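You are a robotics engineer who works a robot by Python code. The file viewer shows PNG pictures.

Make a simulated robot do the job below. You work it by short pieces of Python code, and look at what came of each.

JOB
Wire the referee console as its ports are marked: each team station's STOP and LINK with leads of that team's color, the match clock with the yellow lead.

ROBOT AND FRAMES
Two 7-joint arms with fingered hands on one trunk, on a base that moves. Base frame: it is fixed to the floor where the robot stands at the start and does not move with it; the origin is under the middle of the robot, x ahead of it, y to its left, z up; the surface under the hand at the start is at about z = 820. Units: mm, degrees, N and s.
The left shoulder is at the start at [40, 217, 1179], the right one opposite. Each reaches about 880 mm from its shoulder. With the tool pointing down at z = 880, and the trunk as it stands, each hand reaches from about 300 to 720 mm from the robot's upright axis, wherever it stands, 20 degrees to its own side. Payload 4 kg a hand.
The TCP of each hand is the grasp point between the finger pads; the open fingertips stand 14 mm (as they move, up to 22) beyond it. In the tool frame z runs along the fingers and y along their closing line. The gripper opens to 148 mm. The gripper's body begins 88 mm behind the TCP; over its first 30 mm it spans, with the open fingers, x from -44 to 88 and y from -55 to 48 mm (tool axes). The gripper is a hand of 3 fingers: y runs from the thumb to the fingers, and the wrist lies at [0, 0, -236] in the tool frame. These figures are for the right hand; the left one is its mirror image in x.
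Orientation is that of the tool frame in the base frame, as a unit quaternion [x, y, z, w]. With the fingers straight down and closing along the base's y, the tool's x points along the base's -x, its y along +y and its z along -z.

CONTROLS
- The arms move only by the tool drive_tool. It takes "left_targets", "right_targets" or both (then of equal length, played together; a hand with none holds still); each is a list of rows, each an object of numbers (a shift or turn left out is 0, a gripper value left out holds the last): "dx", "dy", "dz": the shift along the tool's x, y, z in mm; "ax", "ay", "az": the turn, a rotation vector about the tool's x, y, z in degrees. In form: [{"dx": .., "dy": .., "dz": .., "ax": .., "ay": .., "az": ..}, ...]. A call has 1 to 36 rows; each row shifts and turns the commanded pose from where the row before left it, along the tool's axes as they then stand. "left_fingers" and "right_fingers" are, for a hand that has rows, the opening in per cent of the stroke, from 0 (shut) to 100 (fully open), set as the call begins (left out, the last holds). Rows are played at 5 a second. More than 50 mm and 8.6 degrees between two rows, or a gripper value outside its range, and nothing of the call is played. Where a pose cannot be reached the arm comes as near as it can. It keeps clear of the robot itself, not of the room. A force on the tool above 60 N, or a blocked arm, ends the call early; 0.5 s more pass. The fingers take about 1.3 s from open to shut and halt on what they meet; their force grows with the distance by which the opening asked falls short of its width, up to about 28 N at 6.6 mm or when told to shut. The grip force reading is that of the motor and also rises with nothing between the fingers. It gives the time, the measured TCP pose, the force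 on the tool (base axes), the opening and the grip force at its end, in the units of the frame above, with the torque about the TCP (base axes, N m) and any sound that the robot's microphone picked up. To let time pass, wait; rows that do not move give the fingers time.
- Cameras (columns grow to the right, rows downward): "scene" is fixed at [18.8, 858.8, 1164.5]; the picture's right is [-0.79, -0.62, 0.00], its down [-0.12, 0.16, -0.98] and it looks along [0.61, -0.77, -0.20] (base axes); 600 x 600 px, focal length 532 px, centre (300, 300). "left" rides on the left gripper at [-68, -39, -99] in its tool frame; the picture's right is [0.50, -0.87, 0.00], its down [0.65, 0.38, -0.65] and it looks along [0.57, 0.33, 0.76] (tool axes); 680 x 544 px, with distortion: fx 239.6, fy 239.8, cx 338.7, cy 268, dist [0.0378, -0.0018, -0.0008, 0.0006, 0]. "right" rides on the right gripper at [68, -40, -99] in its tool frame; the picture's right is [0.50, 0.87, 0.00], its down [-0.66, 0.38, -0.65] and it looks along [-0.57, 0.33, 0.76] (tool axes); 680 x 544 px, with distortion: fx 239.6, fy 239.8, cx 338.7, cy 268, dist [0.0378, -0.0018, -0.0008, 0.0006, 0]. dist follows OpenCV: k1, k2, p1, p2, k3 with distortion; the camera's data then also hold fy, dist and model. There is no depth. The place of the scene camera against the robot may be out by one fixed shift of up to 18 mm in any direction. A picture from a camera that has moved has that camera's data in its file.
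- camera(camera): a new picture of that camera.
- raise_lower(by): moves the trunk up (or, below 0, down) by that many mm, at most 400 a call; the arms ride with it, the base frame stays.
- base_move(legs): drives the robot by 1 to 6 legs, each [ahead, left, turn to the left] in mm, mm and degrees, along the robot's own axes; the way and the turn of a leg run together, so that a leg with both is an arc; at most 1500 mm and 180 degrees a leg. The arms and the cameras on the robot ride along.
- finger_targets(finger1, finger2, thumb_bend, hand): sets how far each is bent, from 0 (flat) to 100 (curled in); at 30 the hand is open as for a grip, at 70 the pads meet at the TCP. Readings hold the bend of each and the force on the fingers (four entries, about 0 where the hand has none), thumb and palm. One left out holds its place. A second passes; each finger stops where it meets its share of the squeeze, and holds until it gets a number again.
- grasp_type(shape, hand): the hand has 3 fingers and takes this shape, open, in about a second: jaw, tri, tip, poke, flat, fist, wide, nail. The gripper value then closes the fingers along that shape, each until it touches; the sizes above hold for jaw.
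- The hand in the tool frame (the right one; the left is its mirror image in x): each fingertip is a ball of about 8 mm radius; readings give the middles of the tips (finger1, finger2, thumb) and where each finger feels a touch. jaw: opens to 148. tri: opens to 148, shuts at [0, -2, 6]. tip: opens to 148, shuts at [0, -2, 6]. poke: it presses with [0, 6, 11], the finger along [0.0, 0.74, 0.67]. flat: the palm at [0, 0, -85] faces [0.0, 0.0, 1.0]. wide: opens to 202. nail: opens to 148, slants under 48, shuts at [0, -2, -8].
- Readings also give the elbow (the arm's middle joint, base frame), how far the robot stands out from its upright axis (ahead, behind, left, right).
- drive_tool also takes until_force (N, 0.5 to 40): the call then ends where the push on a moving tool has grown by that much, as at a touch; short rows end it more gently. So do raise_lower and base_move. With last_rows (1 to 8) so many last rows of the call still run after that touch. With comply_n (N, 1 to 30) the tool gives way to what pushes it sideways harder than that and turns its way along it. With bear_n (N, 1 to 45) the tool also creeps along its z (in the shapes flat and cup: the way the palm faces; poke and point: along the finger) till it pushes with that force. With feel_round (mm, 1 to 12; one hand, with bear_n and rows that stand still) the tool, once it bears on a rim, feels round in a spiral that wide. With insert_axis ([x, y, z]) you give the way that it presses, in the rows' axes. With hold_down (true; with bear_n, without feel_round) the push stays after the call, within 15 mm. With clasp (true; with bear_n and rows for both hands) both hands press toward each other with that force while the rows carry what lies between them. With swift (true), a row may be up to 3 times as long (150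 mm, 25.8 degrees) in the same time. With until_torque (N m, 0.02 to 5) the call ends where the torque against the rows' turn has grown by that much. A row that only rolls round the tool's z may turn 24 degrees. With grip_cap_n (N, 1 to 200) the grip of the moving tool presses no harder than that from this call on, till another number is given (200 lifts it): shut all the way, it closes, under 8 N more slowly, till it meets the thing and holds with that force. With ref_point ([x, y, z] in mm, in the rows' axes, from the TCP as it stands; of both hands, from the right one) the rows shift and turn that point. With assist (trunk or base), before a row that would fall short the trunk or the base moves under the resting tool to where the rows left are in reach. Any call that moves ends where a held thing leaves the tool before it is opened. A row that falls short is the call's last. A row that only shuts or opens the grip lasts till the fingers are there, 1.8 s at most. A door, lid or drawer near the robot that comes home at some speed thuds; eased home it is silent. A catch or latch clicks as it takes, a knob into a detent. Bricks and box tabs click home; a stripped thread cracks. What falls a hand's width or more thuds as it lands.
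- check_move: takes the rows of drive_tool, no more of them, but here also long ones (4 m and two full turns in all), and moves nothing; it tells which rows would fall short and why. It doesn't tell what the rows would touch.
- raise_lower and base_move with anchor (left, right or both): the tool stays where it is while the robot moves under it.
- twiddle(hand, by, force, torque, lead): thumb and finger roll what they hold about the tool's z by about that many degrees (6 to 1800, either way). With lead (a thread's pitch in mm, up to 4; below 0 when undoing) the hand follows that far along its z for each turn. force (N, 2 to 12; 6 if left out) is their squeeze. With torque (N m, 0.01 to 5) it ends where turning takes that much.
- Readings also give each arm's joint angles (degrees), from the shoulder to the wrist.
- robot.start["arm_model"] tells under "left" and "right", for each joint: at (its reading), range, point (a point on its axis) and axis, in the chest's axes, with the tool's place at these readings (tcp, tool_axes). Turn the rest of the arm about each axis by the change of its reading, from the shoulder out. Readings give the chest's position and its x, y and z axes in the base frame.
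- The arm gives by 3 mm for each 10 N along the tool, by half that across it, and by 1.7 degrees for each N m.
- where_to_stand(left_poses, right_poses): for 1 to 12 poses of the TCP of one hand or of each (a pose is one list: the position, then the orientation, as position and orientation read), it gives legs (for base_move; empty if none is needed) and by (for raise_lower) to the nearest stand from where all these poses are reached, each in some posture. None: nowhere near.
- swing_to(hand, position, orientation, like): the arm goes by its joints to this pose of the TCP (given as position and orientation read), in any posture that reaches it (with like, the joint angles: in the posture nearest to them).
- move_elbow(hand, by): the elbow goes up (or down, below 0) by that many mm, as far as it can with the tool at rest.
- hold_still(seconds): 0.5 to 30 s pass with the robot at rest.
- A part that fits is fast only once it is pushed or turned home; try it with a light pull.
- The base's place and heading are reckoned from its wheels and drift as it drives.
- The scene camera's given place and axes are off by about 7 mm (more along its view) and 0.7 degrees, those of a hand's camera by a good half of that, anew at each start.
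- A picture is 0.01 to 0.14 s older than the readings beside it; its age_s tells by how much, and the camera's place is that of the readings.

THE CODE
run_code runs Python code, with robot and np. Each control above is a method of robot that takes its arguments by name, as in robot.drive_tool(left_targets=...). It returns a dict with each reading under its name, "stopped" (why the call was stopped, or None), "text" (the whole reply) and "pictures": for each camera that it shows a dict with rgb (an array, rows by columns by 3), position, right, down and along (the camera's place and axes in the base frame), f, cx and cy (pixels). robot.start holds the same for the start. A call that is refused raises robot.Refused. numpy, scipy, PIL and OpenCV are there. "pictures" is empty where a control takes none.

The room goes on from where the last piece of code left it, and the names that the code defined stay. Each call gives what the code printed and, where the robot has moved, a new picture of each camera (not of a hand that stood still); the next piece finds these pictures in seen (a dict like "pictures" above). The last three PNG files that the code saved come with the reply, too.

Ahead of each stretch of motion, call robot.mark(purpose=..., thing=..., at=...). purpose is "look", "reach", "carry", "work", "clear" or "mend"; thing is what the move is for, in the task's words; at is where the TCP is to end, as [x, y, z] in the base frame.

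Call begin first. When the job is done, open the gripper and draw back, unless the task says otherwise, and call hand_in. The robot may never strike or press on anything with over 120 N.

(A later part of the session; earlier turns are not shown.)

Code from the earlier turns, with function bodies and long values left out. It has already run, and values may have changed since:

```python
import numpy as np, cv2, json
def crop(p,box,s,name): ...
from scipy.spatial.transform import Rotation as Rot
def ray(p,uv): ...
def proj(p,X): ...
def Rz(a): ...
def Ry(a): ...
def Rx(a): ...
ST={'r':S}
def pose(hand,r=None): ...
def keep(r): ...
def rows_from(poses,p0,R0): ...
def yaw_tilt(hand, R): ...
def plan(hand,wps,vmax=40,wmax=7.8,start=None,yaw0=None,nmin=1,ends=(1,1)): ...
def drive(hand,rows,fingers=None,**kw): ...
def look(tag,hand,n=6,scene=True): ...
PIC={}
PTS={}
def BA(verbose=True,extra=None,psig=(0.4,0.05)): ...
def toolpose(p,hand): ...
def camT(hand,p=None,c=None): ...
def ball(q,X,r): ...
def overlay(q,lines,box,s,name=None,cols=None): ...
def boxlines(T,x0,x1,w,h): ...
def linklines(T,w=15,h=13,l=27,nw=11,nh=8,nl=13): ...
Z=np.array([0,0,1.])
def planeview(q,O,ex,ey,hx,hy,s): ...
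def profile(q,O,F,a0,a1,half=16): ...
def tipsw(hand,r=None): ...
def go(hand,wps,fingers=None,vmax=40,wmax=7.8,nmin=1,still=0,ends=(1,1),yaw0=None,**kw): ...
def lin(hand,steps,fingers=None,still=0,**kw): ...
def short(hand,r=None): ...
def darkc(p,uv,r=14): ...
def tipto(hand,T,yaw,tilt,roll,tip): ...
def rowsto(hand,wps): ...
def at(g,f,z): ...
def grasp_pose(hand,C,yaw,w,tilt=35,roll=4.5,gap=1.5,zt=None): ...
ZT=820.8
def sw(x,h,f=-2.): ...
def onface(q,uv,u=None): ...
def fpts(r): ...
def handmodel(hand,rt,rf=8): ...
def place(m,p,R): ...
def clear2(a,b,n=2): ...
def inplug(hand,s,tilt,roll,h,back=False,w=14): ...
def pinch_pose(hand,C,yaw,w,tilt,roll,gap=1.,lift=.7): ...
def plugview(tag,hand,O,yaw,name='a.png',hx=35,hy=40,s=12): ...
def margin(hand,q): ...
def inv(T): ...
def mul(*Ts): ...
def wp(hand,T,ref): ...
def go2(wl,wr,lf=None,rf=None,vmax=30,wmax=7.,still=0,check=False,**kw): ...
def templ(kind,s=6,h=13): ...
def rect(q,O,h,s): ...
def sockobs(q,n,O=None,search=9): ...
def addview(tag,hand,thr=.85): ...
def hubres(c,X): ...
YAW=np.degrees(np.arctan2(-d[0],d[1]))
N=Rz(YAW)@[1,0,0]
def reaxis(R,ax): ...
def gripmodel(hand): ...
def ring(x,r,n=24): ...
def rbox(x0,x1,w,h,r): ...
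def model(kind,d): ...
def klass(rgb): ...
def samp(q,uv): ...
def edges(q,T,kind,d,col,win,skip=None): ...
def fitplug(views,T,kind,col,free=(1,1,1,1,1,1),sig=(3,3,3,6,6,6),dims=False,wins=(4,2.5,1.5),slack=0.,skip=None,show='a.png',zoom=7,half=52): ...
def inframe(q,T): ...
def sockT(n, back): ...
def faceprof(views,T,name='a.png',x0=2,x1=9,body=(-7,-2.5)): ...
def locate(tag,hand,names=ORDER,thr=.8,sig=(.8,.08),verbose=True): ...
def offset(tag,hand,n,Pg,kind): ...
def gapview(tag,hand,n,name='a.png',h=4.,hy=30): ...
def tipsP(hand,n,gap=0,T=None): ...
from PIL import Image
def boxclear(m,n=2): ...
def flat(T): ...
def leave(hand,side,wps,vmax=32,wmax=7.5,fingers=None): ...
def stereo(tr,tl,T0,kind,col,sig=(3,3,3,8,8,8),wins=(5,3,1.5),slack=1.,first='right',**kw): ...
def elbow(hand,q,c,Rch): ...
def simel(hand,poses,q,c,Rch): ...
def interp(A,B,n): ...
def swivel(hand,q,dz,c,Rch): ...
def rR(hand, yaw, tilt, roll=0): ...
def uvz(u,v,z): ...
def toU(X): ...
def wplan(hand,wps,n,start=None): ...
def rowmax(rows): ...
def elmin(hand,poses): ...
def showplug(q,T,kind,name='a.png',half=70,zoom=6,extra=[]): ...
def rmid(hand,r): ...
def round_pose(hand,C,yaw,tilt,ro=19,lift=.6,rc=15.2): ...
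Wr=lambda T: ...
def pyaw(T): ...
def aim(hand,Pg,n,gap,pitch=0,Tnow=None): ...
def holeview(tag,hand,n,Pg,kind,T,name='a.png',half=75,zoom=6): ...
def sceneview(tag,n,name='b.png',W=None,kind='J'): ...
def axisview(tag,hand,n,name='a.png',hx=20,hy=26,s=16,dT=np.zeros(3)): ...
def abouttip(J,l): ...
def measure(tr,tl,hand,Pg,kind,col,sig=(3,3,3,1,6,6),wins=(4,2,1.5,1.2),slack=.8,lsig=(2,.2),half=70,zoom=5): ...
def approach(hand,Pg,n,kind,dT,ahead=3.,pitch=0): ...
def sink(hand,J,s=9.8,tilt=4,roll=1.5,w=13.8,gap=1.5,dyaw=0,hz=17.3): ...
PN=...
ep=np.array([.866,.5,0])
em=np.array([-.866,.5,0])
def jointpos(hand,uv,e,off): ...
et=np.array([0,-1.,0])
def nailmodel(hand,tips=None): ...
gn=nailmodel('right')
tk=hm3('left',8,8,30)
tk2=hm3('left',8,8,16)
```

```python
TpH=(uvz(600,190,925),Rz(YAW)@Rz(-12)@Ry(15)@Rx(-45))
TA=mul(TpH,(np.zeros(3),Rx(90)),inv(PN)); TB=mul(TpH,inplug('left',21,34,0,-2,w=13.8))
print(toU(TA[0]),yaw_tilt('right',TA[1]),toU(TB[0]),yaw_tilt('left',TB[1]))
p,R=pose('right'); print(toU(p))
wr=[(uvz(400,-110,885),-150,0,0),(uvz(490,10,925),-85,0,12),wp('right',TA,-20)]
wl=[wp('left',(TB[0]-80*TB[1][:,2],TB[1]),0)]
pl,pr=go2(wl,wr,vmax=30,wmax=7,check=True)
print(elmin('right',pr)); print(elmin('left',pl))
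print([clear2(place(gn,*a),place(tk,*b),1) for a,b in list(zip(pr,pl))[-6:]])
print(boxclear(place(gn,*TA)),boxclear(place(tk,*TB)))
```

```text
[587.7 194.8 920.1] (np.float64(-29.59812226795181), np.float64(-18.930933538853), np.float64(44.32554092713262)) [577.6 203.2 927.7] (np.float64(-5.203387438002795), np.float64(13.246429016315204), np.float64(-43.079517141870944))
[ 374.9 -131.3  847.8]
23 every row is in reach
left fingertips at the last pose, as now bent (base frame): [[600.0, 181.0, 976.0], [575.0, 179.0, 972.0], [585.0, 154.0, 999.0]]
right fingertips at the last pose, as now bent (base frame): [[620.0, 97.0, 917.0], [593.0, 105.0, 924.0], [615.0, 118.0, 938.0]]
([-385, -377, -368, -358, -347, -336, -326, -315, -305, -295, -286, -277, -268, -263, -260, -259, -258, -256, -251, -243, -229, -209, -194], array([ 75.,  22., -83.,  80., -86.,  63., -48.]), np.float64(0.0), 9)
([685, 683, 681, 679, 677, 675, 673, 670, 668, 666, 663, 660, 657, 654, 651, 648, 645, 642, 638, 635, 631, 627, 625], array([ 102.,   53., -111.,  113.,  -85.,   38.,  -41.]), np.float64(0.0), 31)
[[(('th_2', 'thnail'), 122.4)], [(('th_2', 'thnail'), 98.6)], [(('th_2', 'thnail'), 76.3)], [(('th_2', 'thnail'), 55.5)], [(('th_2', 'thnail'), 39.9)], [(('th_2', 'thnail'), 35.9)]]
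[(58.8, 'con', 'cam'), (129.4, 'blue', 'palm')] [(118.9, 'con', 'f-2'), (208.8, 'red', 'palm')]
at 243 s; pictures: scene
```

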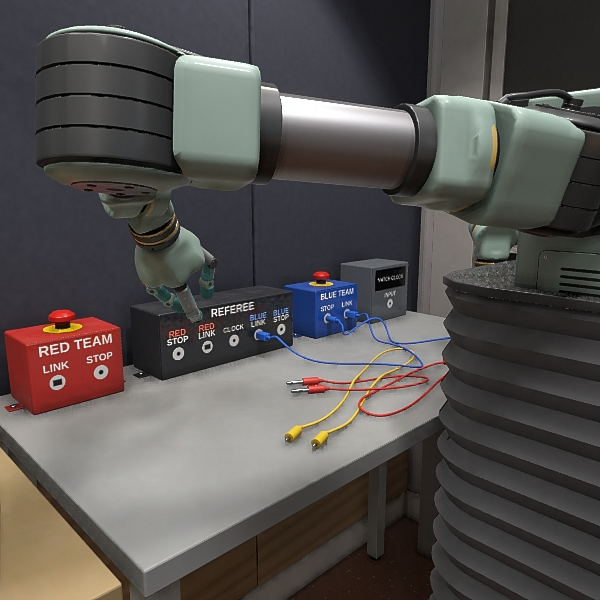

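```python
for pit,yw,v_ in ((4,-5,160),(8,-10,170),(4,-10,160)):
    TpH=(uvz(600,v_,915),Rz(YAW)@Rz(yw)@Ry(pit)@Rx(-45))
    TA=mul(TpH,(np.zeros(3),Rx(90)),inv(PN)); TB=mul(TpH,inplug('left',21,34,0,-2,w=13.8))
    print(toU(TA[0]),np.array(yaw_tilt('right',TA[1])),toU(TB[0]),np.array(yaw_tilt('left',TB[1])))
    wr=[(uvz(400,-110,885),-150,0,0),(uvz(490,0,920),-85,0,12),wp('right',TA,-20)]
    wl=[wp('left',(TB[0]-70*TB[1][:,2],TB[1]),0)]
    pr,_=plan('right',wr,30,7); pl,_=plan('left',wl,30,7,nmin=len(pr))
    print(len(pr),elmin('right',pr)[1:],elmin('left',pl)[1:], elmin('left',pl+[TB])[1:])
    print(boxclear(place(gn,*TA)),boxclear(place(tk,*TB)),place(gn,*TA)[0][:,2].min()-ZT)
```

```text
[588.4 163.2 907.7] [-11.7  -3.5  45.2] [576.1 170.4 913. ] [ -8.7  28.4 -44.9]
25 (array([ 77.,  27., -87.,  84., -86.,  59., -59.]), np.float64(0.0), 9) (array([  87.,   52., -102.,  126., -141.,   40.,    5.]), np.float64(0.0), 18) (array([  80.,   42., -100.,  116., -147.,   39.,    7.]), np.float64(0.0), 17)
[(68.4, 'con', 'cam'), (112.1, 'blue', 'palm')] [(130.2, 'con', 'f-1'), (202.1, 'blue', 'thnail')] 80.86915478891262
[588.3 174.3 908.5] [-20.7  -9.1  45.1] [577.  182.5 914.7] [ -9.8  22.8 -44.4]
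24 (array([ 76.,  26., -86.,  84., -88.,  58., -50.]), np.float64(0.0), 9) (array([  96.,   52., -110.,  119., -114.,   31.,  -15.]), np.float64(0.0), 25) (array([  87.,   43., -107.,  112., -123.,   30.,   -8.]), np.float64(0.0), 25)
[(63.9, 'con', 'cam'), (120.5, 'blue', 'palm')] [(123.7, 'con', 'f-2'), (210.8, 'blue', 'thnail')] 81.52727792197038
[588.7 164.2 907.7] [-16.7  -3.5  45.2] [577.1 172.5 913. ] [-13.7  28.4 -44.9]
24 (array([ 77.,  28., -88.,  88., -90.,  54., -48.]), np.float64(0.0), 9) (array([  90.,   52., -105.,  122., -127.,   33.,   -7.]), np.float64(0.0), 22) (array([  83.,   43., -102.,  113., -135.,   32.,   -3.]), np.float64(0.0), 22)
[(71.5, 'con', 'cam'), (120.5, 'blue', 'palm')] [(125.2, 'con', 'f-2'), (204.3, 'blue', 'thnail')] 80.86915478891262
at 243 s; pictures: none, as the robot has not moved
```

```python
TpH=(uvz(600,170,915),Rz(YAW)@Rz(-10)@Ry(8)@Rx(-45))
TA=mul(TpH,(np.zeros(3),Rx(90)),inv(PN)); TB=mul(TpH,inplug('left',21,34,0,-2,w=13.8))
wr=[(uvz(400,-110,885),-150,0,0),(uvz(490,0,920),-85,0,12),wp('right',TA,-20)]
wl=[wp('left',(TB[0]-70*TB[1][:,2],TB[1]),0)]
robot.mark(purpose='carry',thing='second plug of the blue STOP lead',at=TA[0].round().tolist())
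keep(robot.finger_targets(finger1=70,finger2=70,thumb_bend=58,hand='left'))
go2(wl,wr,vmax=30,wmax=7)
short('right'); short('left')
look('h3r','right'); look('h3l','left',scene=False)
W=stereo('h3r','h3l',mul(pose('right'),PN),'J',1,wins=(3,2,1.5))
print(mul(inv(pose('right')),W)[0], (tipsw('left')-W[0])@TpH[1])
```

```text
t 250.1 stop: None | p [606.7  92.8 908.8] ytr [-20.3  -8.6  45.4] F [0.4, 0.7, -0.4] mean None T [0.0, -0.03, 0.01]
   bend [71.0, 71.0, 58.0] ff [2.7, 1.0, 0.0, 0.0, 3.3, 0.1] grip 3.4 tips [[15.2, 7.3, -9.0], [-14.3, 8.2, -8.6], [-0.1, -18.2, -8.3]]
   + right_touch [[10.5, 3.3, -8.4], [-14.9, 1.3, -7.6], [-0.4, -11.2, -7.4]]
   + left joints allow a turn about the tool's z of [230.0, -250.0]
   + right joints allow a turn about the tool's z of [280.0, -120.0]
   + stops so far 1
t 250.1 stop: None | p [577.3 152.6 959.4] ytr [ -9.9  23.2 -44.4] F [-0.4, 0.4, 0.2] mean None T [-0.02, 0.01, 0.02]
   bend [70.0, 70.0, 57.0] ff [0.0, 0.1, 0.0, 0.1, 0.0, 0.1] grip 0.0 tips [[-8.6, 4.0, 5.7], [6.9, 3.3, 6.7], [-0.3, -31.4, 6.3]]
   + right_touch [[10.5, 3.3, -8.4], [-14.9, 1.3, -7.6], [-0.4, -11.2, -7.4]]
   + left joints allow a turn about the tool's z of [230.0, -250.0]
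   + right joints allow a turn about the tool's z of [280.0, -120.0]
   + stops so far 1
fit n [117, 53] rms px 0.57 d [-1.  -0.4 -1.6 -2.4  0.1 -0.7] +- [0.1 0.1 0.3 2.8 0.2 0.1] shift [[ 1.6 -0.6  0.5]]
[10.4 -3.1 -5.9] [[-52.7  12.8  61.2]
 [-64.9  12.1  51.6]
 [-59.3 -22.6  56. ]]
at 250 s; pictures: scene, right, left, a.png
```

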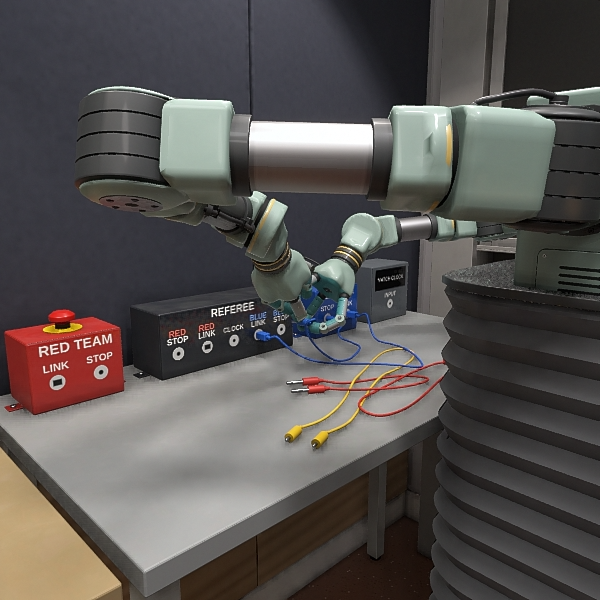

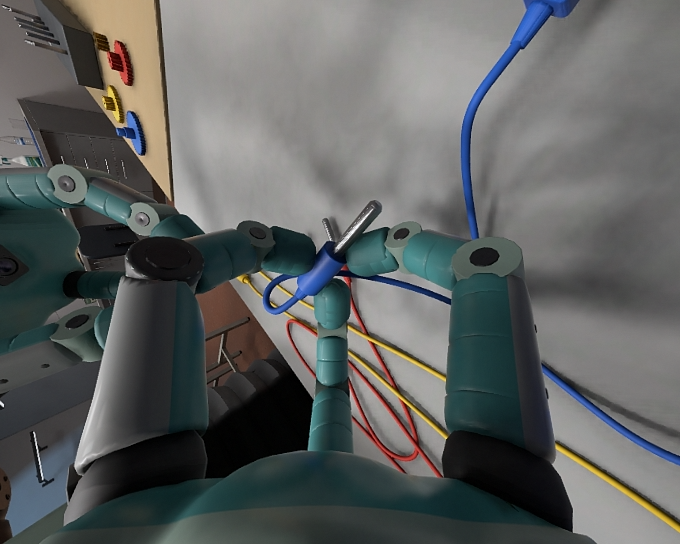

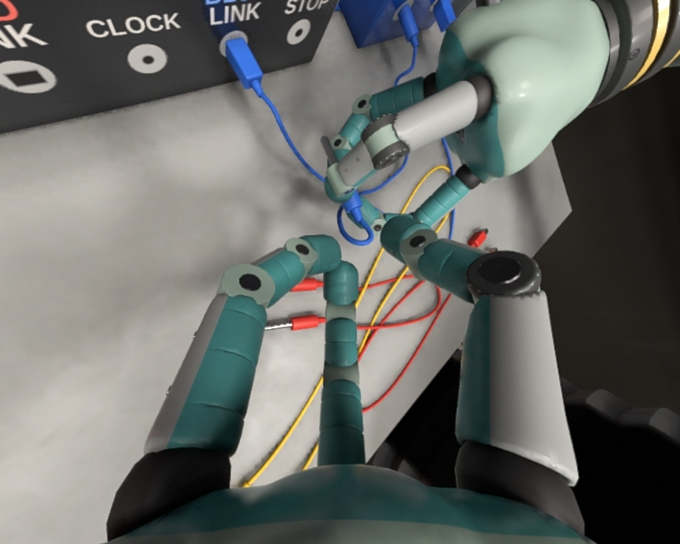

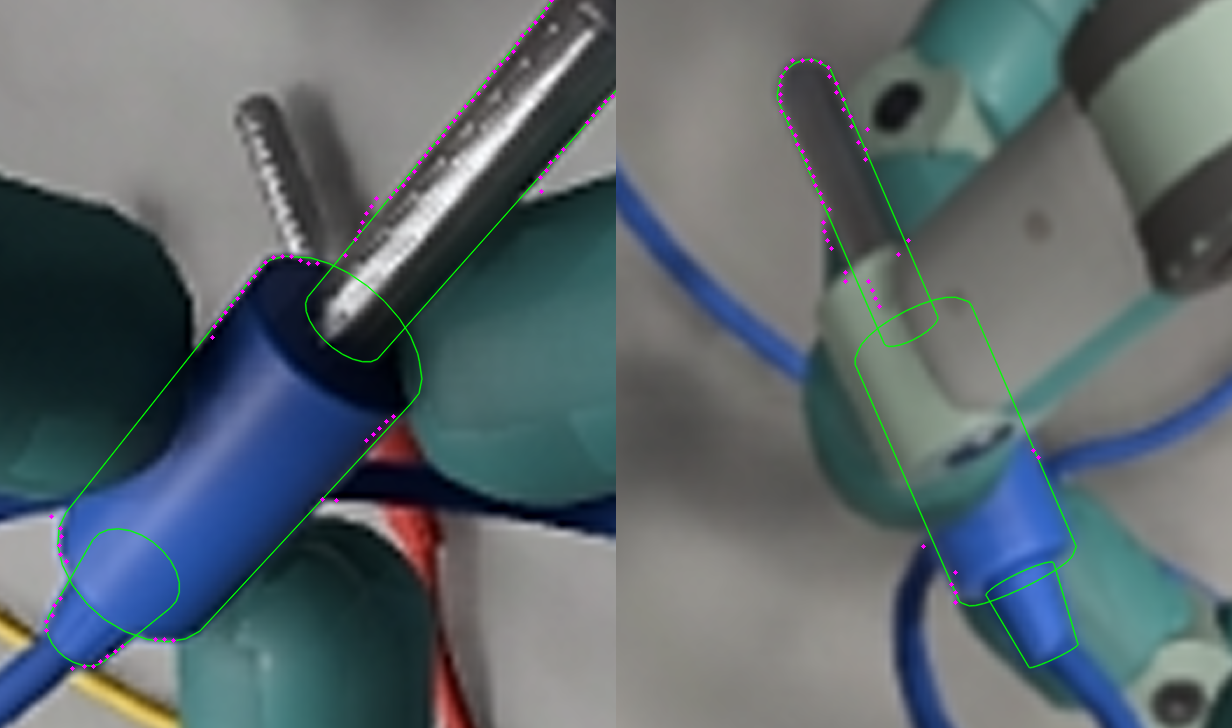

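```python
def reroll(W,Rref):
    a=W[1][:,0]; y=np.cross(Rref[:,2],a); y/=np.linalg.norm(y); return (W[0],np.c_[a,y,np.cross(a,y)])
Wl=reroll((W[0]+np.array([1.6,-.6,.5]),W[1]),TpH[1]); print(Wl[0]-TpH[0],Rot.from_matrix(TpH[1].T@Wl[1]).as_rotvec(degrees=True))
TB=mul(Wl,inplug('left',21,34,0,-2,w=13.8))
robot.mark(purpose='reach',thing='second plug of the blue STOP lead',at=TB[0].round().tolist())
go('left',[wp('left',(TB[0]-20*TB[1][:,2]+3.5*Wl[1][:,1],TB[1]),0)],vmax=16)
short('left')
look('h4l','left',scene=False); look('h4r','right',scene=False)
W=stereo('h4r','h4l',W,'J',1,wins=(3,2,1.5))
print((tipsw('left')-W[0])@Wl[1])
```

```text
[ 1.1 -0.4 -0.5] [ 0.   0.4 -0.2]
t 251.6 stop: None | p [591.  119.7 925.2] ytr [ -9.9  22.3 -44.8] F [-0.3, 0.2, 0.5] mean None T [-0.01, -0.05, -0.01]
   bend [70.0, 70.0, 57.0] ff [0.1, 0.0, 0.1, 0.0, 0.1, 0.1] grip 0.0 tips [[-8.6, 4.0, 5.7], [6.9, 3.3, 6.7], [-0.3, -31.4, 6.3]]
   + right_touch [[10.9, 2.8, -7.4], [-13.8, 0.7, -8.6], [-0.5, -11.7, -8.3]]
   + left joints allow a turn about the tool's z of [220.0, -250.0]
   + stops so far 1
fit n [121, 62] rms px 0.53 d [-0.1 -0.1  0.2 -4.4  0.3  0.4] +- [0.2 0.1 0.3 3.  0.2 0.1] shift [[ 1.9 -0.2  2.1]]
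[[-25.2  15.3  20. ]
 [-37.5  14.6  10.5]
 [-31.7 -20.1  15.1]]
at 252 s; pictures: scene, left, a.png
```

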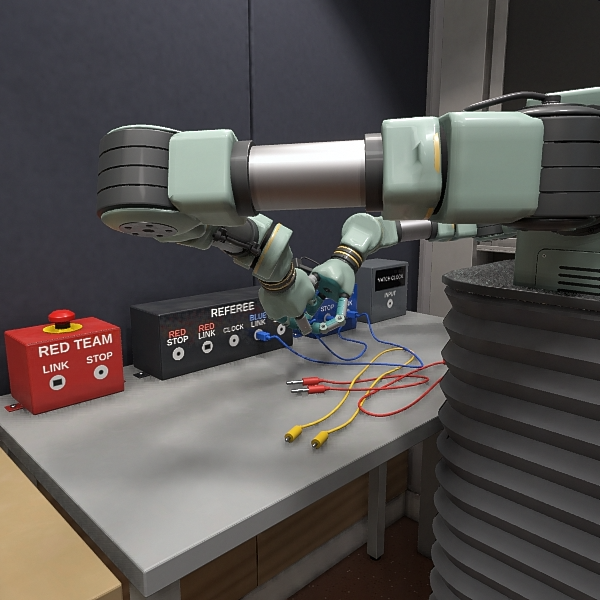

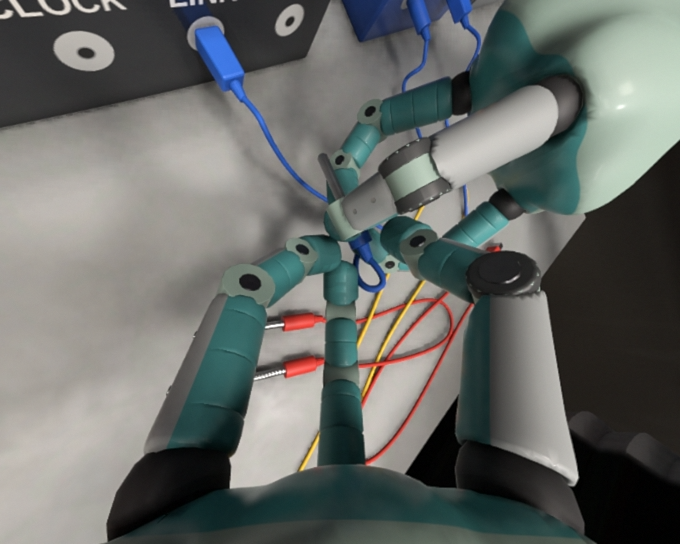

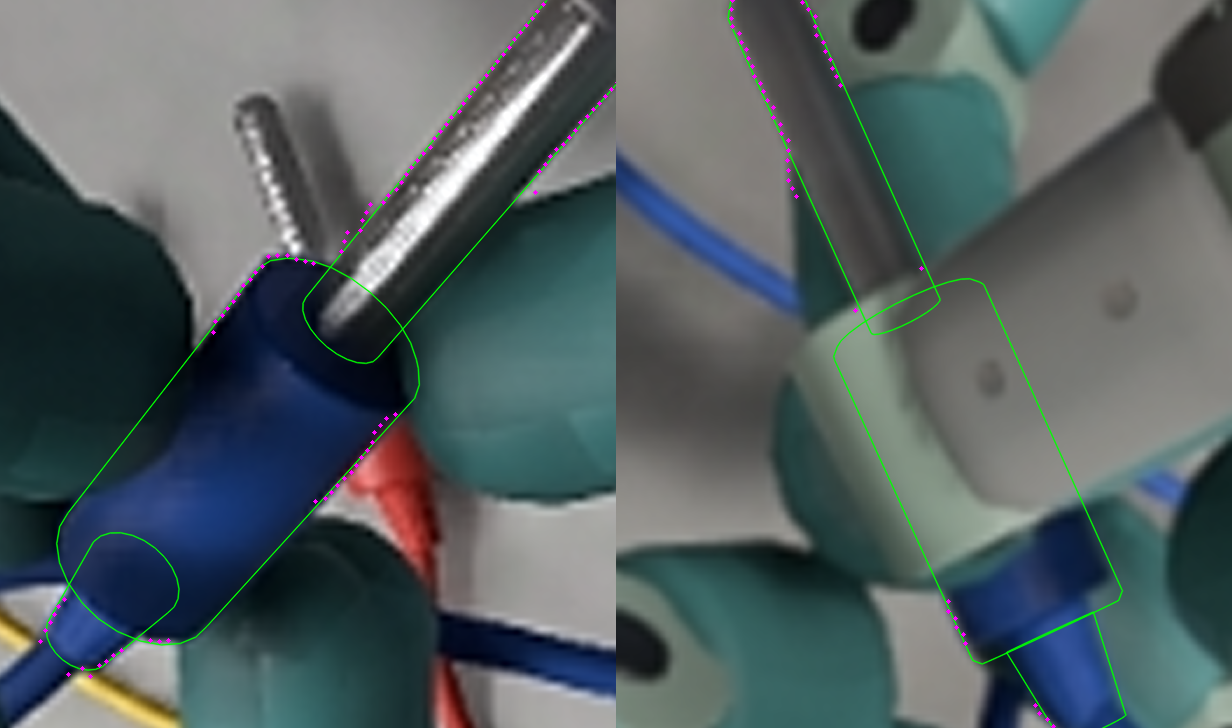

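```python
Wl=reroll((W[0]+np.array([1.8,-.4,1.4]),W[1]),TpH[1])
TB=mul(Wl,inplug('left',21,34,0,-2,w=13.8)); p,R=pose('left')
a=TB[0]+3*Wl[1][:,1]
ps=[(p+(a-p)*t,TB[1]) for t in (.25,.5,.7,.87,1)]+[(TB[0]+k*Wl[1][:,1],TB[1]) for k in (1.8,.8,0)]
drive('left',rows_from(ps,p,R),until_force=1.5)
short('left'); short('right'); print((tipsw('left')-Wl[0])@Wl[1])
look('h5l','left',scene=False); look('h5r','right',scene=False)
a=PIC['h5l']['left']['rgb'][170:330,260:440]; b=PIC['h5r']['right']['rgb'][180:340,240:420]
Image.fromarray(cv2.resize(np.hstack([a,b]),None,fx=4,fy=4,interpolation=cv2.INTER_CUBIC)).save('a.png')
```

```text
t 253.5 stop: None | p [599.7 102.8 914.5] ytr [ -9.7  22.3 -44.1] F [0.7, 0.3, -0.5] mean None T [0.03, 0.0, -0.04]
   bend [70.0, 70.0, 57.0] ff [0.9, 0.0, 0.1, 0.1, 0.0, 0.0] grip 0.4 tips [[-8.6, 4.0, 5.7], [6.9, 3.3, 6.7], [-0.3, -31.4, 6.3]]
   + left_touch [[-3.7, 0.4, 6.3], None, None]
   + right_touch [[11.2, 3.9, -8.0], [-12.5, 1.3, -8.6], [0.1, -11.0, -8.1]]
   + left joints allow a turn about the tool's z of [220.0, -250.0]
   + stops so far 1
t 253.5 stop: None | p [606.8  92.5 909. ] ytr [-20.3  -8.6  45.4] F [0.4, 0.0, 0.8] mean None T [0.0, 0.01, -0.01]
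   bend [71.0, 72.0, 58.0] ff [2.5, 1.0, 0.2, 0.0, 2.8, 0.0] grip 3.0 tips [[14.3, 9.2, -7.2], [-14.3, 8.2, -8.6], [0.0, -18.4, -9.2]]
   + left_touch [[-3.7, 0.4, 6.3], None, None]
   + right_touch [[11.2, 3.9, -8.0], [-12.5, 1.3, -8.6], [0.1, -11.0, -8.1]]
   + left joints allow a turn about the tool's z of [220.0, -250.0]
   + stops so far 1
[[-11.8  13.2   3.3]
 [-24.2  12.5  -6.2]
 [-18.4 -22.2  -2.1]]
at 254 s; pictures: scene, left, a.png
```

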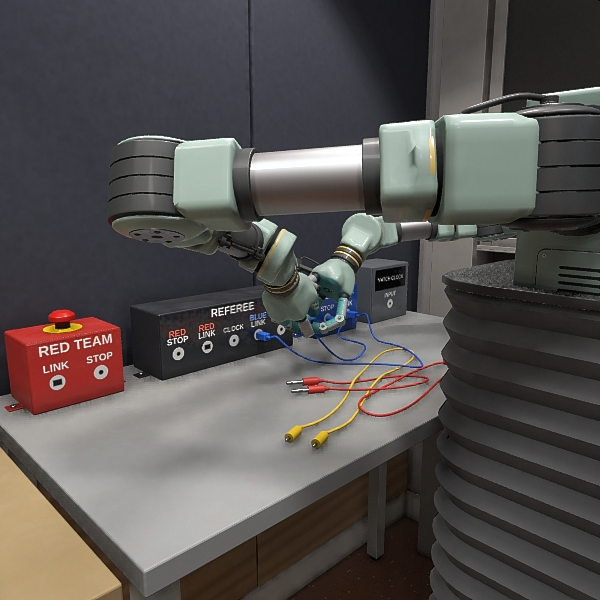

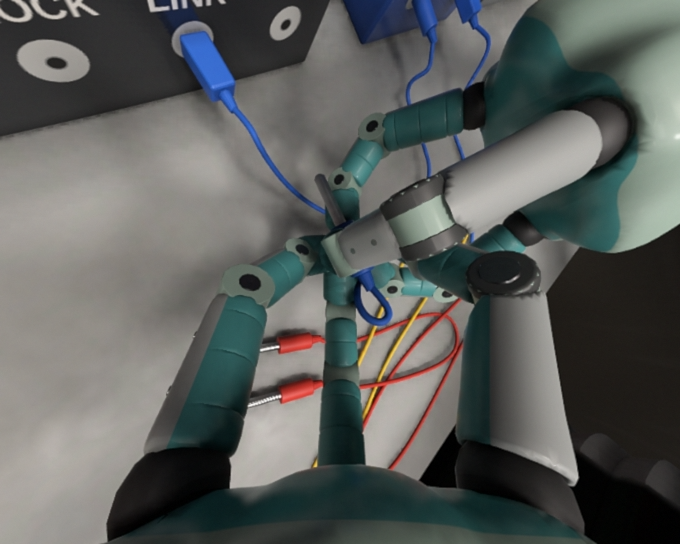

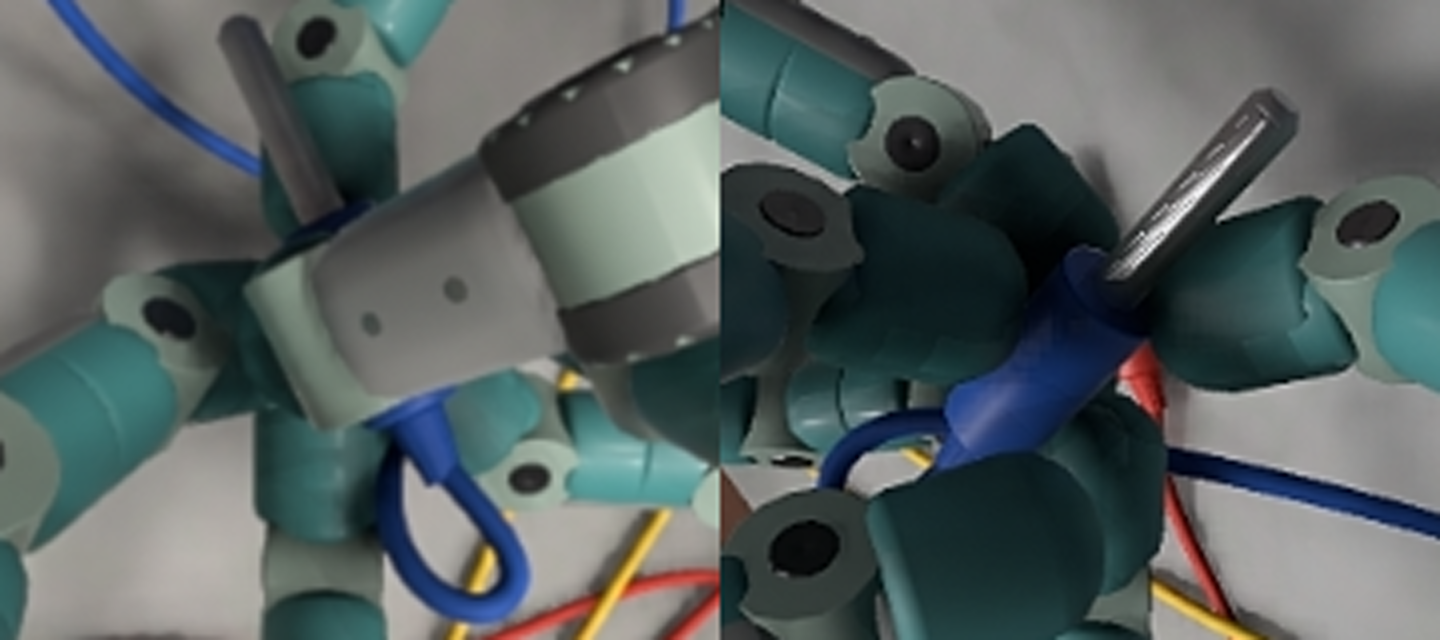

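```python
print(TB[0],pose('left')[0],Rot.from_matrix(TB[1].T@pose('left')[1]).as_rotvec(degrees=True))
W5=stereo('h5r','h5l',W,'J',1,wins=(3,2,1.5))
Tl=pose('left'); rel=mul(inv(Wl),Tl); m=place(tk2,*rel); k=np.argsort(-(m[0][:,0]+m[0][:,3]))[:3]; print([(m[1][i],round(m[0][i,0]+m[0][i,3],1),m[0][i,1:3]) for i in k], yaw_tilt('left',rel[1]))
for s,t in ((20,33),(21,34),(18,37)):
    m=place(tk2,*inplug('left',s,t,0,-2,w=13.8)); print(s,t,(m[0][:,0]+m[0][:,3]).max().round(1))
```

```text
[597.4 103.1 915.3] [599.7 102.8 914.5] [-0.3  0.4  0.2]
fit n [95, 58] rms px 0.41 d [-0.2 -0.8 -0.4  4.3  1.5 -2.6] +- [0.2 0.1 0.5 2.9 0.2 0.2] shift [[1.1 0.2 0.9]]
[(np.str_('cam'), np.float64(-0.7), array([-24.6, 127.3])), (np.str_('cam'), np.float64(-0.7), array([-38.6, 127.2])), (np.str_('f-1'), np.float64(-2.1), array([21. , 23.5]))] (np.float64(-0.04047247685547768), np.float64(33.63481423124135), np.float64(0.3414780772573359))
20 33 -0.6
21 34 -3.9
18 37 -3.0
at 254 s; pictures: a.png
```

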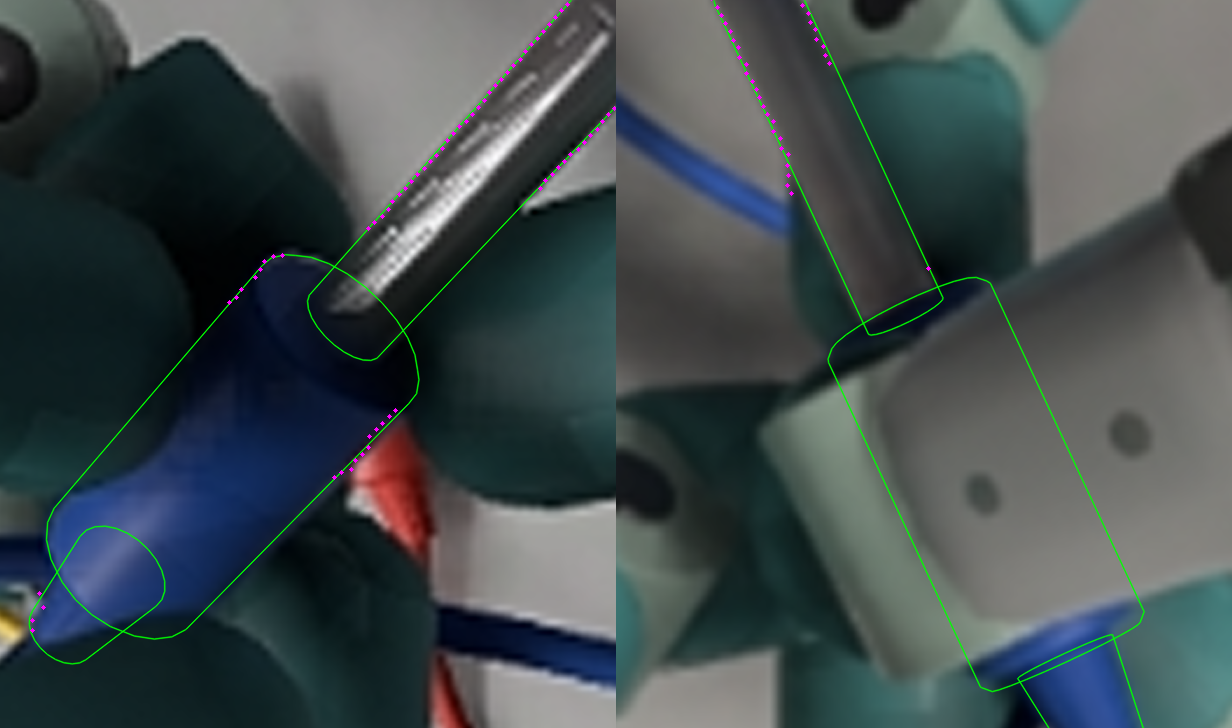

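```python
ax,ay,az=Wl[1].T
lin('left',[-1.3*ax+1.2*ay,-1.2*ax,-.7*ay])
print((tipsw('left')-Wl[0])@Wl[1],ST['r']['left_finger forces'])
keep(robot.finger_targets(thumb_bend=75,hand='left'))
short('left'); short('right'); print((tipsw('left')-Wl[0])@Wl[1])
look('h6l','left',scene=False); look('h6r','right',scene=False)
W6=stereo('h6r','h6l',W5,'J',1,wins=(4,2,1.5))
```

```text
[[-15.9  12.1   0.2]
 [-27.3  12.3  -7.4]
 [-21.7 -22.5  -3.2]] [0.7, 0.0, 0.0, 0.0, 0.0, 0.0]
t 255.7 stop: None | p [596.  102.8 914.7] ytr [ -9.9  22.3 -44.2] F [-1.7, -0.9, 1.8] mean [-0.65, -0.77, 1.22] T [-0.04, -0.04, 0.01]
   bend [70.0, 68.0, 69.0] ff [11.9, 9.9, 0.0, 0.0, 23.1, 0.0] grip 22.7 tips [[-5.7, 8.3, 5.9], [10.0, 4.8, 6.0], [-0.6, -15.8, 8.9]]
   + left_touch [[-4.9, 2.7, 8.6], [7.3, 0.7, 5.4], [0.2, -10.7, 8.0]]
   + right_touch [[10.0, 4.2, -1.3], [-11.3, 3.2, -9.0], [-3.2, -11.3, -2.0]]
   + stops so far 1
t 255.7 stop: None | p [606.  93. 908.] ytr [-20.4  -8.5  45.4] F [1.2, -0.2, -1.7] mean [0.62, 0.57, -1.39] T [0.02, 0.02, -0.01]
   bend [71.0, 72.0, 59.0] ff [3.5, 0.1, 0.0, 0.1, 4.3, 0.0] grip 3.8 tips [[13.0, 9.0, -8.5], [-12.8, 7.8, -10.0], [0.1, -16.1, -8.0]]
   + left_touch [[-4.9, 2.7, 8.6], [7.3, 0.7, 5.4], [0.2, -10.7, 8.0]]
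   + right_touch [[10.0, 4.2, -1.3], [-11.3, 3.2, -9.0], [-3.2, -11.3, -2.0]]
   + stops so far 1
[[-17.6  16.9   0.5]
 [-30.6  13.5  -8.3]
 [-20.3  -7.2  -5. ]]
fit n [99, 42] rms px 0.51 d [-0.  -1.7 -7.4 -4.2  5.6 -1.6] +- [0.3 0.4 1.2 6.2 0.3 0.4] shift [[ 2.  12.8 37.9]]
at 256 s; pictures: scene, right, left, a.png
```

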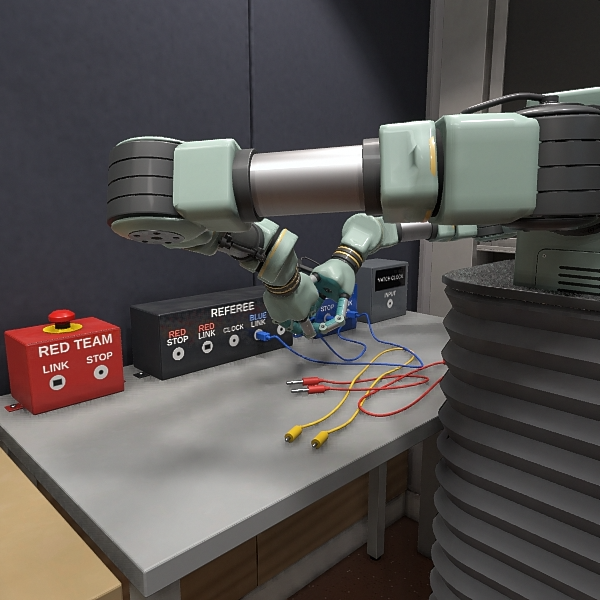

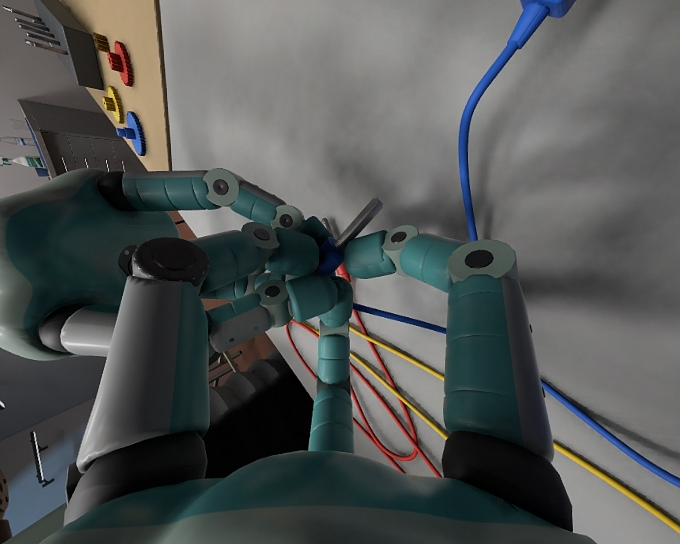

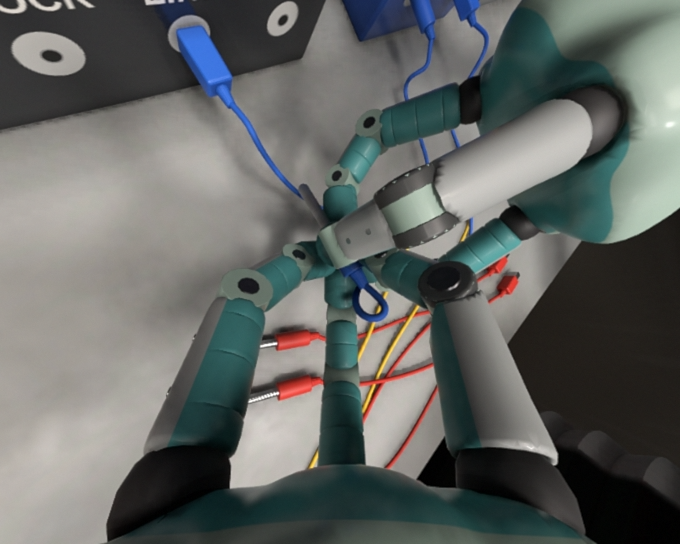

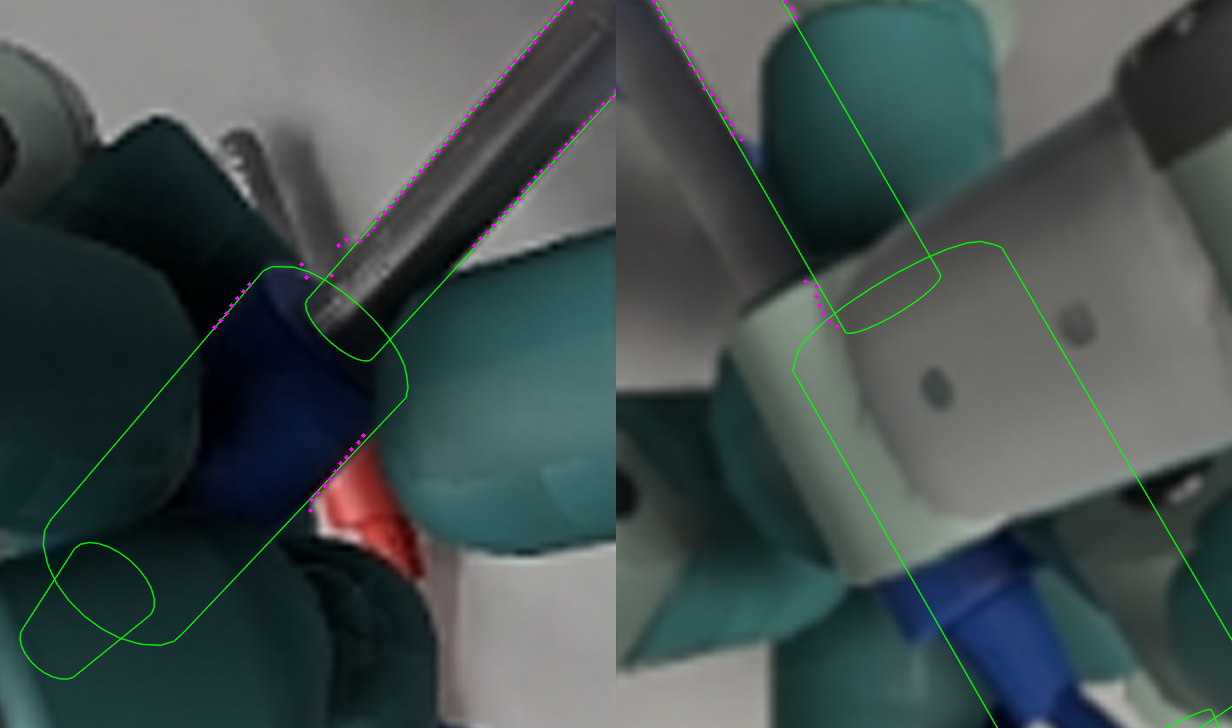

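```python
Tr=pose('right'); Tl=pose('left'); gl=place(gripmodel('left'),*Tl)
for r_ in (22,26,30):
    gm=nailmodel('right',[[.866*r_,.5*r_,-7],[-.866*r_,.5*r_,-7],[0,-r_,-7]])
    for sd in ((0,0,0),(0,0,1),(-1,0,0)):
        print(r_,sd,[clear2(place(gm,Tr[0]-d*Tr[1][:,2]+Tr[1]@np.array(sd)*min(d,3),Tr[1]),gl,1)[0] for d in (0,5,10,15,22,30)] if sd==(0,0,0) else '')
wr=[wp('right',(Tr[0]-45*Tr[1][:,2],Tr[1]),0),(uvz(595,0,960),-8,22,35)]
pr,rr=plan('right',wr,30,7); print(len(pr),elmin('right',pr)[1:],robot.check_move(right_targets=rr)['text'],boxclear(place(gn,*pr[-1])))
q=inframe(camT('right'),inv(pr[-1])); print({n:proj(q,PTS[n])[0].round() for n in ('cC','cBL','cBS','BS','BL')},toU(q['position']))
```

```text
22 (0, 0, 0) [(('f2nail', 'f+0'), 1.4), (('f2_0', 'th0'), 3.5), (('f2_0', 'thnail'), 3.4), (('th_0', 'th0'), 3.5), (('th_0', 'th0'), 4.3), (('thnail', 'th0'), 5.8)]
22 (0, 0, 1) 
22 (-1, 0, 0) 
26 (0, 0, 0) [(('thnail', 'f-0'), 3.1), (('f2_0', 'th0'), 7.1), (('th_0', 'th0'), 6.3), (('th_0', 'th0'), 5.4), (('th_0', 'th1'), 5.2), (('thnail', 'th1'), 6.7)]
26 (0, 0, 1) 
26 (-1, 0, 0) 
30 (0, 0, 0) [(('thnail', 'f-0'), 4.1), (('thnail', 'f-0'), 8.8), (('th_0', 'th0'), 8.7), (('th_0', 'th1'), 7.2), (('th_0', 'th1'), 6.6), (('thnail', 'th1'), 7.7)]
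30 (0, 0, 1) 
30 (-1, 0, 0) 
9 (array([  87.,   51.,  -93.,  110., -112.,   53.,  -36.]), np.float64(0.0), 34) every row is in reach
right fingertips at the last pose, as now bent (base frame): [[597.0, -94.0, 967.0], [574.0, -86.0, 960.0], [588.0, -71.0, 977.0]] [(109.0, 'blue', 'f1_0'), (130.0, 'btnB', 'f1_2')]
{'cC': array([236.,  15.]), 'cBL': array([287.,  35.]), 'cBS': array([345.,  58.]), 'BS': array([518., 119.]), 'BL': array([637., 157.])} [ 622.8  -36.9 1077.4]
at 256 s; pictures: scene
```

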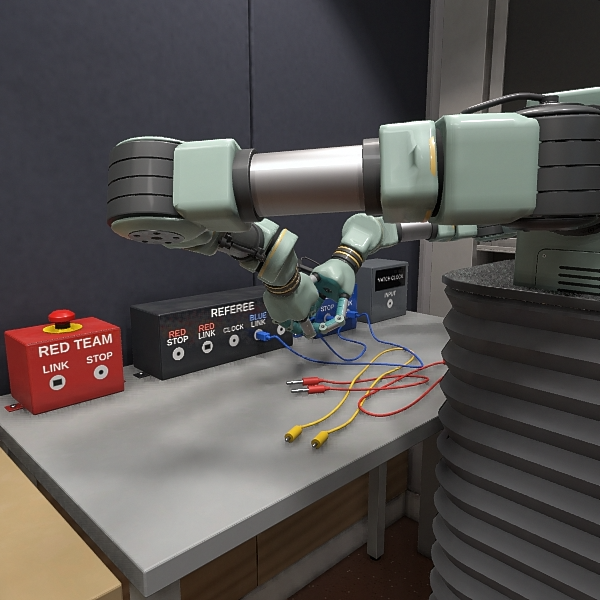

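```python
Wg=(Wl[0]+3.8*ay-1.5*az,Wl[1]@Rz(2)); PB=mul(inv(Tl),Wg); print(PB[0])
Wt=(PTS['cBS']-(29.8+22)*N+3*Z,Rz(YAW)@Rx(-35)); TT_=mul(Wt,inv(PB))
print(boxclear(place(gripmodel('left'),*mul((PTS['cBS'],Wt[1]),inv(PB)))))
robot.mark(purpose='clear',thing='second plug of the blue STOP lead',at=uvz(610,5,940).round().tolist())
drive('right',[dict(dx=0.)]*4,27); short('right'); print(ST['r']['left_finger forces'])
if ST['r']['right_grasp_force']<1.5:
    leave('right',-6*Tr[1][:,2],[wp('right',(Tr[0]-50*Tr[1][:,2],Tr[1]),0)],vmax=20)
    robot.mark(purpose='carry',thing='second plug of the blue STOP lead',at=TT_[0].round().tolist())
    go2([wp('left',(pose('left')[0]*.4+TT_[0]*.6+8*Z-12*N,TT_[1]),0),wp('left',TT_,0)],[(uvz(610,5,940),-8,22,42)],vmax=22,wmax=6)
    short('left'); short('right')
    look('i1l','left'); look('i1r','right',scene=False)
    PB,W,dT=measure('i1r','i1l','left',PB,'J',1,wins=(6,4,2,1.5))
```

```text
[-19.3  -4.7  17.3]
[(5.0, 'con', 'f-1'), (95.5, 'blue', 'thnail')]
t 257.7 stop: None | p [605.8  92.9 908.4] ytr [-20.3  -8.6  45.4] F [0.3, -0.6, -1.0] mean [0.18, 0.03, -0.34] T [0.0, -0.01, -0.03]
   bend [64.0, 63.0, 52.0] ff [0.1, 0.0, 0.0, 0.1, 0.0, 0.0] grip 0.1 tips [[24.5, 13.8, -8.2], [-24.4, 13.6, -8.0], [-0.3, -27.7, -8.0]]
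   + left_touch [[-5.5, 2.7, 8.7], [6.4, -0.1, 3.2], [-0.2, -10.9, 8.0]]
   + right joints allow a turn about the tool's z of [280.0, -120.0]
   + stops so far 1
[12.2, 9.6, 0.1, 0.0, 21.0, 0.0]
t 262.2 stop: None | p [661.7  23.6 868.5] ytr [-10.1  35.1 -34.9] F [-0.1, 0.7, -0.6] mean None T [0.02, 0.03, 0.03]
   bend [70.0, 69.0, 69.0] ff [12.3, 9.3, 0.0, 0.0, 20.7, 0.1] grip 21.4 tips [[-5.7, 8.3, 5.9], [10.7, 3.3, 6.0], [-0.6, -15.8, 8.9]]
   + left_touch [[-5.3, 3.2, 7.7], [7.2, 0.3, 3.6], [0.6, -11.1, 7.9]]
   + left joints allow a turn about the tool's z of [210.0, -210.0]
   + right joints allow a turn about the tool's z of [260.0, -130.0]
   + stops so far 1
t 262.2 stop: None | p [604.2 -77.  942. ] ytr [-8.5 21.9 41.5] F [0.2, -0.2, 0.0] mean None T [-0.04, -0.02, -0.01]
   bend [64.0, 63.0, 52.0] ff [0.1, 0.0, 0.0, 0.0, 0.0, 0.0] grip 0.1 tips [[24.5, 13.8, -8.2], [-24.4, 13.6, -8.0], [-0.3, -27.7, -8.0]]
   + left_touch [[-5.3, 3.2, 7.7], [7.2, 0.3, 3.6], [0.6, -11.1, 7.9]]
   + left joints allow a turn about the tool's z of [210.0, -210.0]
   + right joints allow a turn about the tool's z of [260.0, -130.0]
   + stops so far 1
seen ['cRS', 'cRL', 'cC', 'cBS'] shift NLZ [0.4 1.  1. ] +- [0.7 0.6 1.1] res [ 0.   0.  -0.  -0.1  0.   0.  -0.  -0. ]
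seen ['cBS'] shift NLZ [ 1.  -0.5  0.7] +- [0.9 0.8 1.7] res [ 0. -0.]
fit n [64, 64] rms px 0.86 d [-4.8 -2.6 13.8 -0.   2.1 -8.4] +- [0.2 0.2 0.5 0.  0.4 0.3] shift [[  4.   -1.3 -24. ]]
plug in tool [-23.   -7.5   3.2] pitch 3.0 yaw -7.6 tips [[-14.1  14.4 -12.3]
 [-26.8   8.  -21.9]
 [-13.9  -9.8 -17.8]]
at 262 s; pictures: scene, right, left, a.png
```

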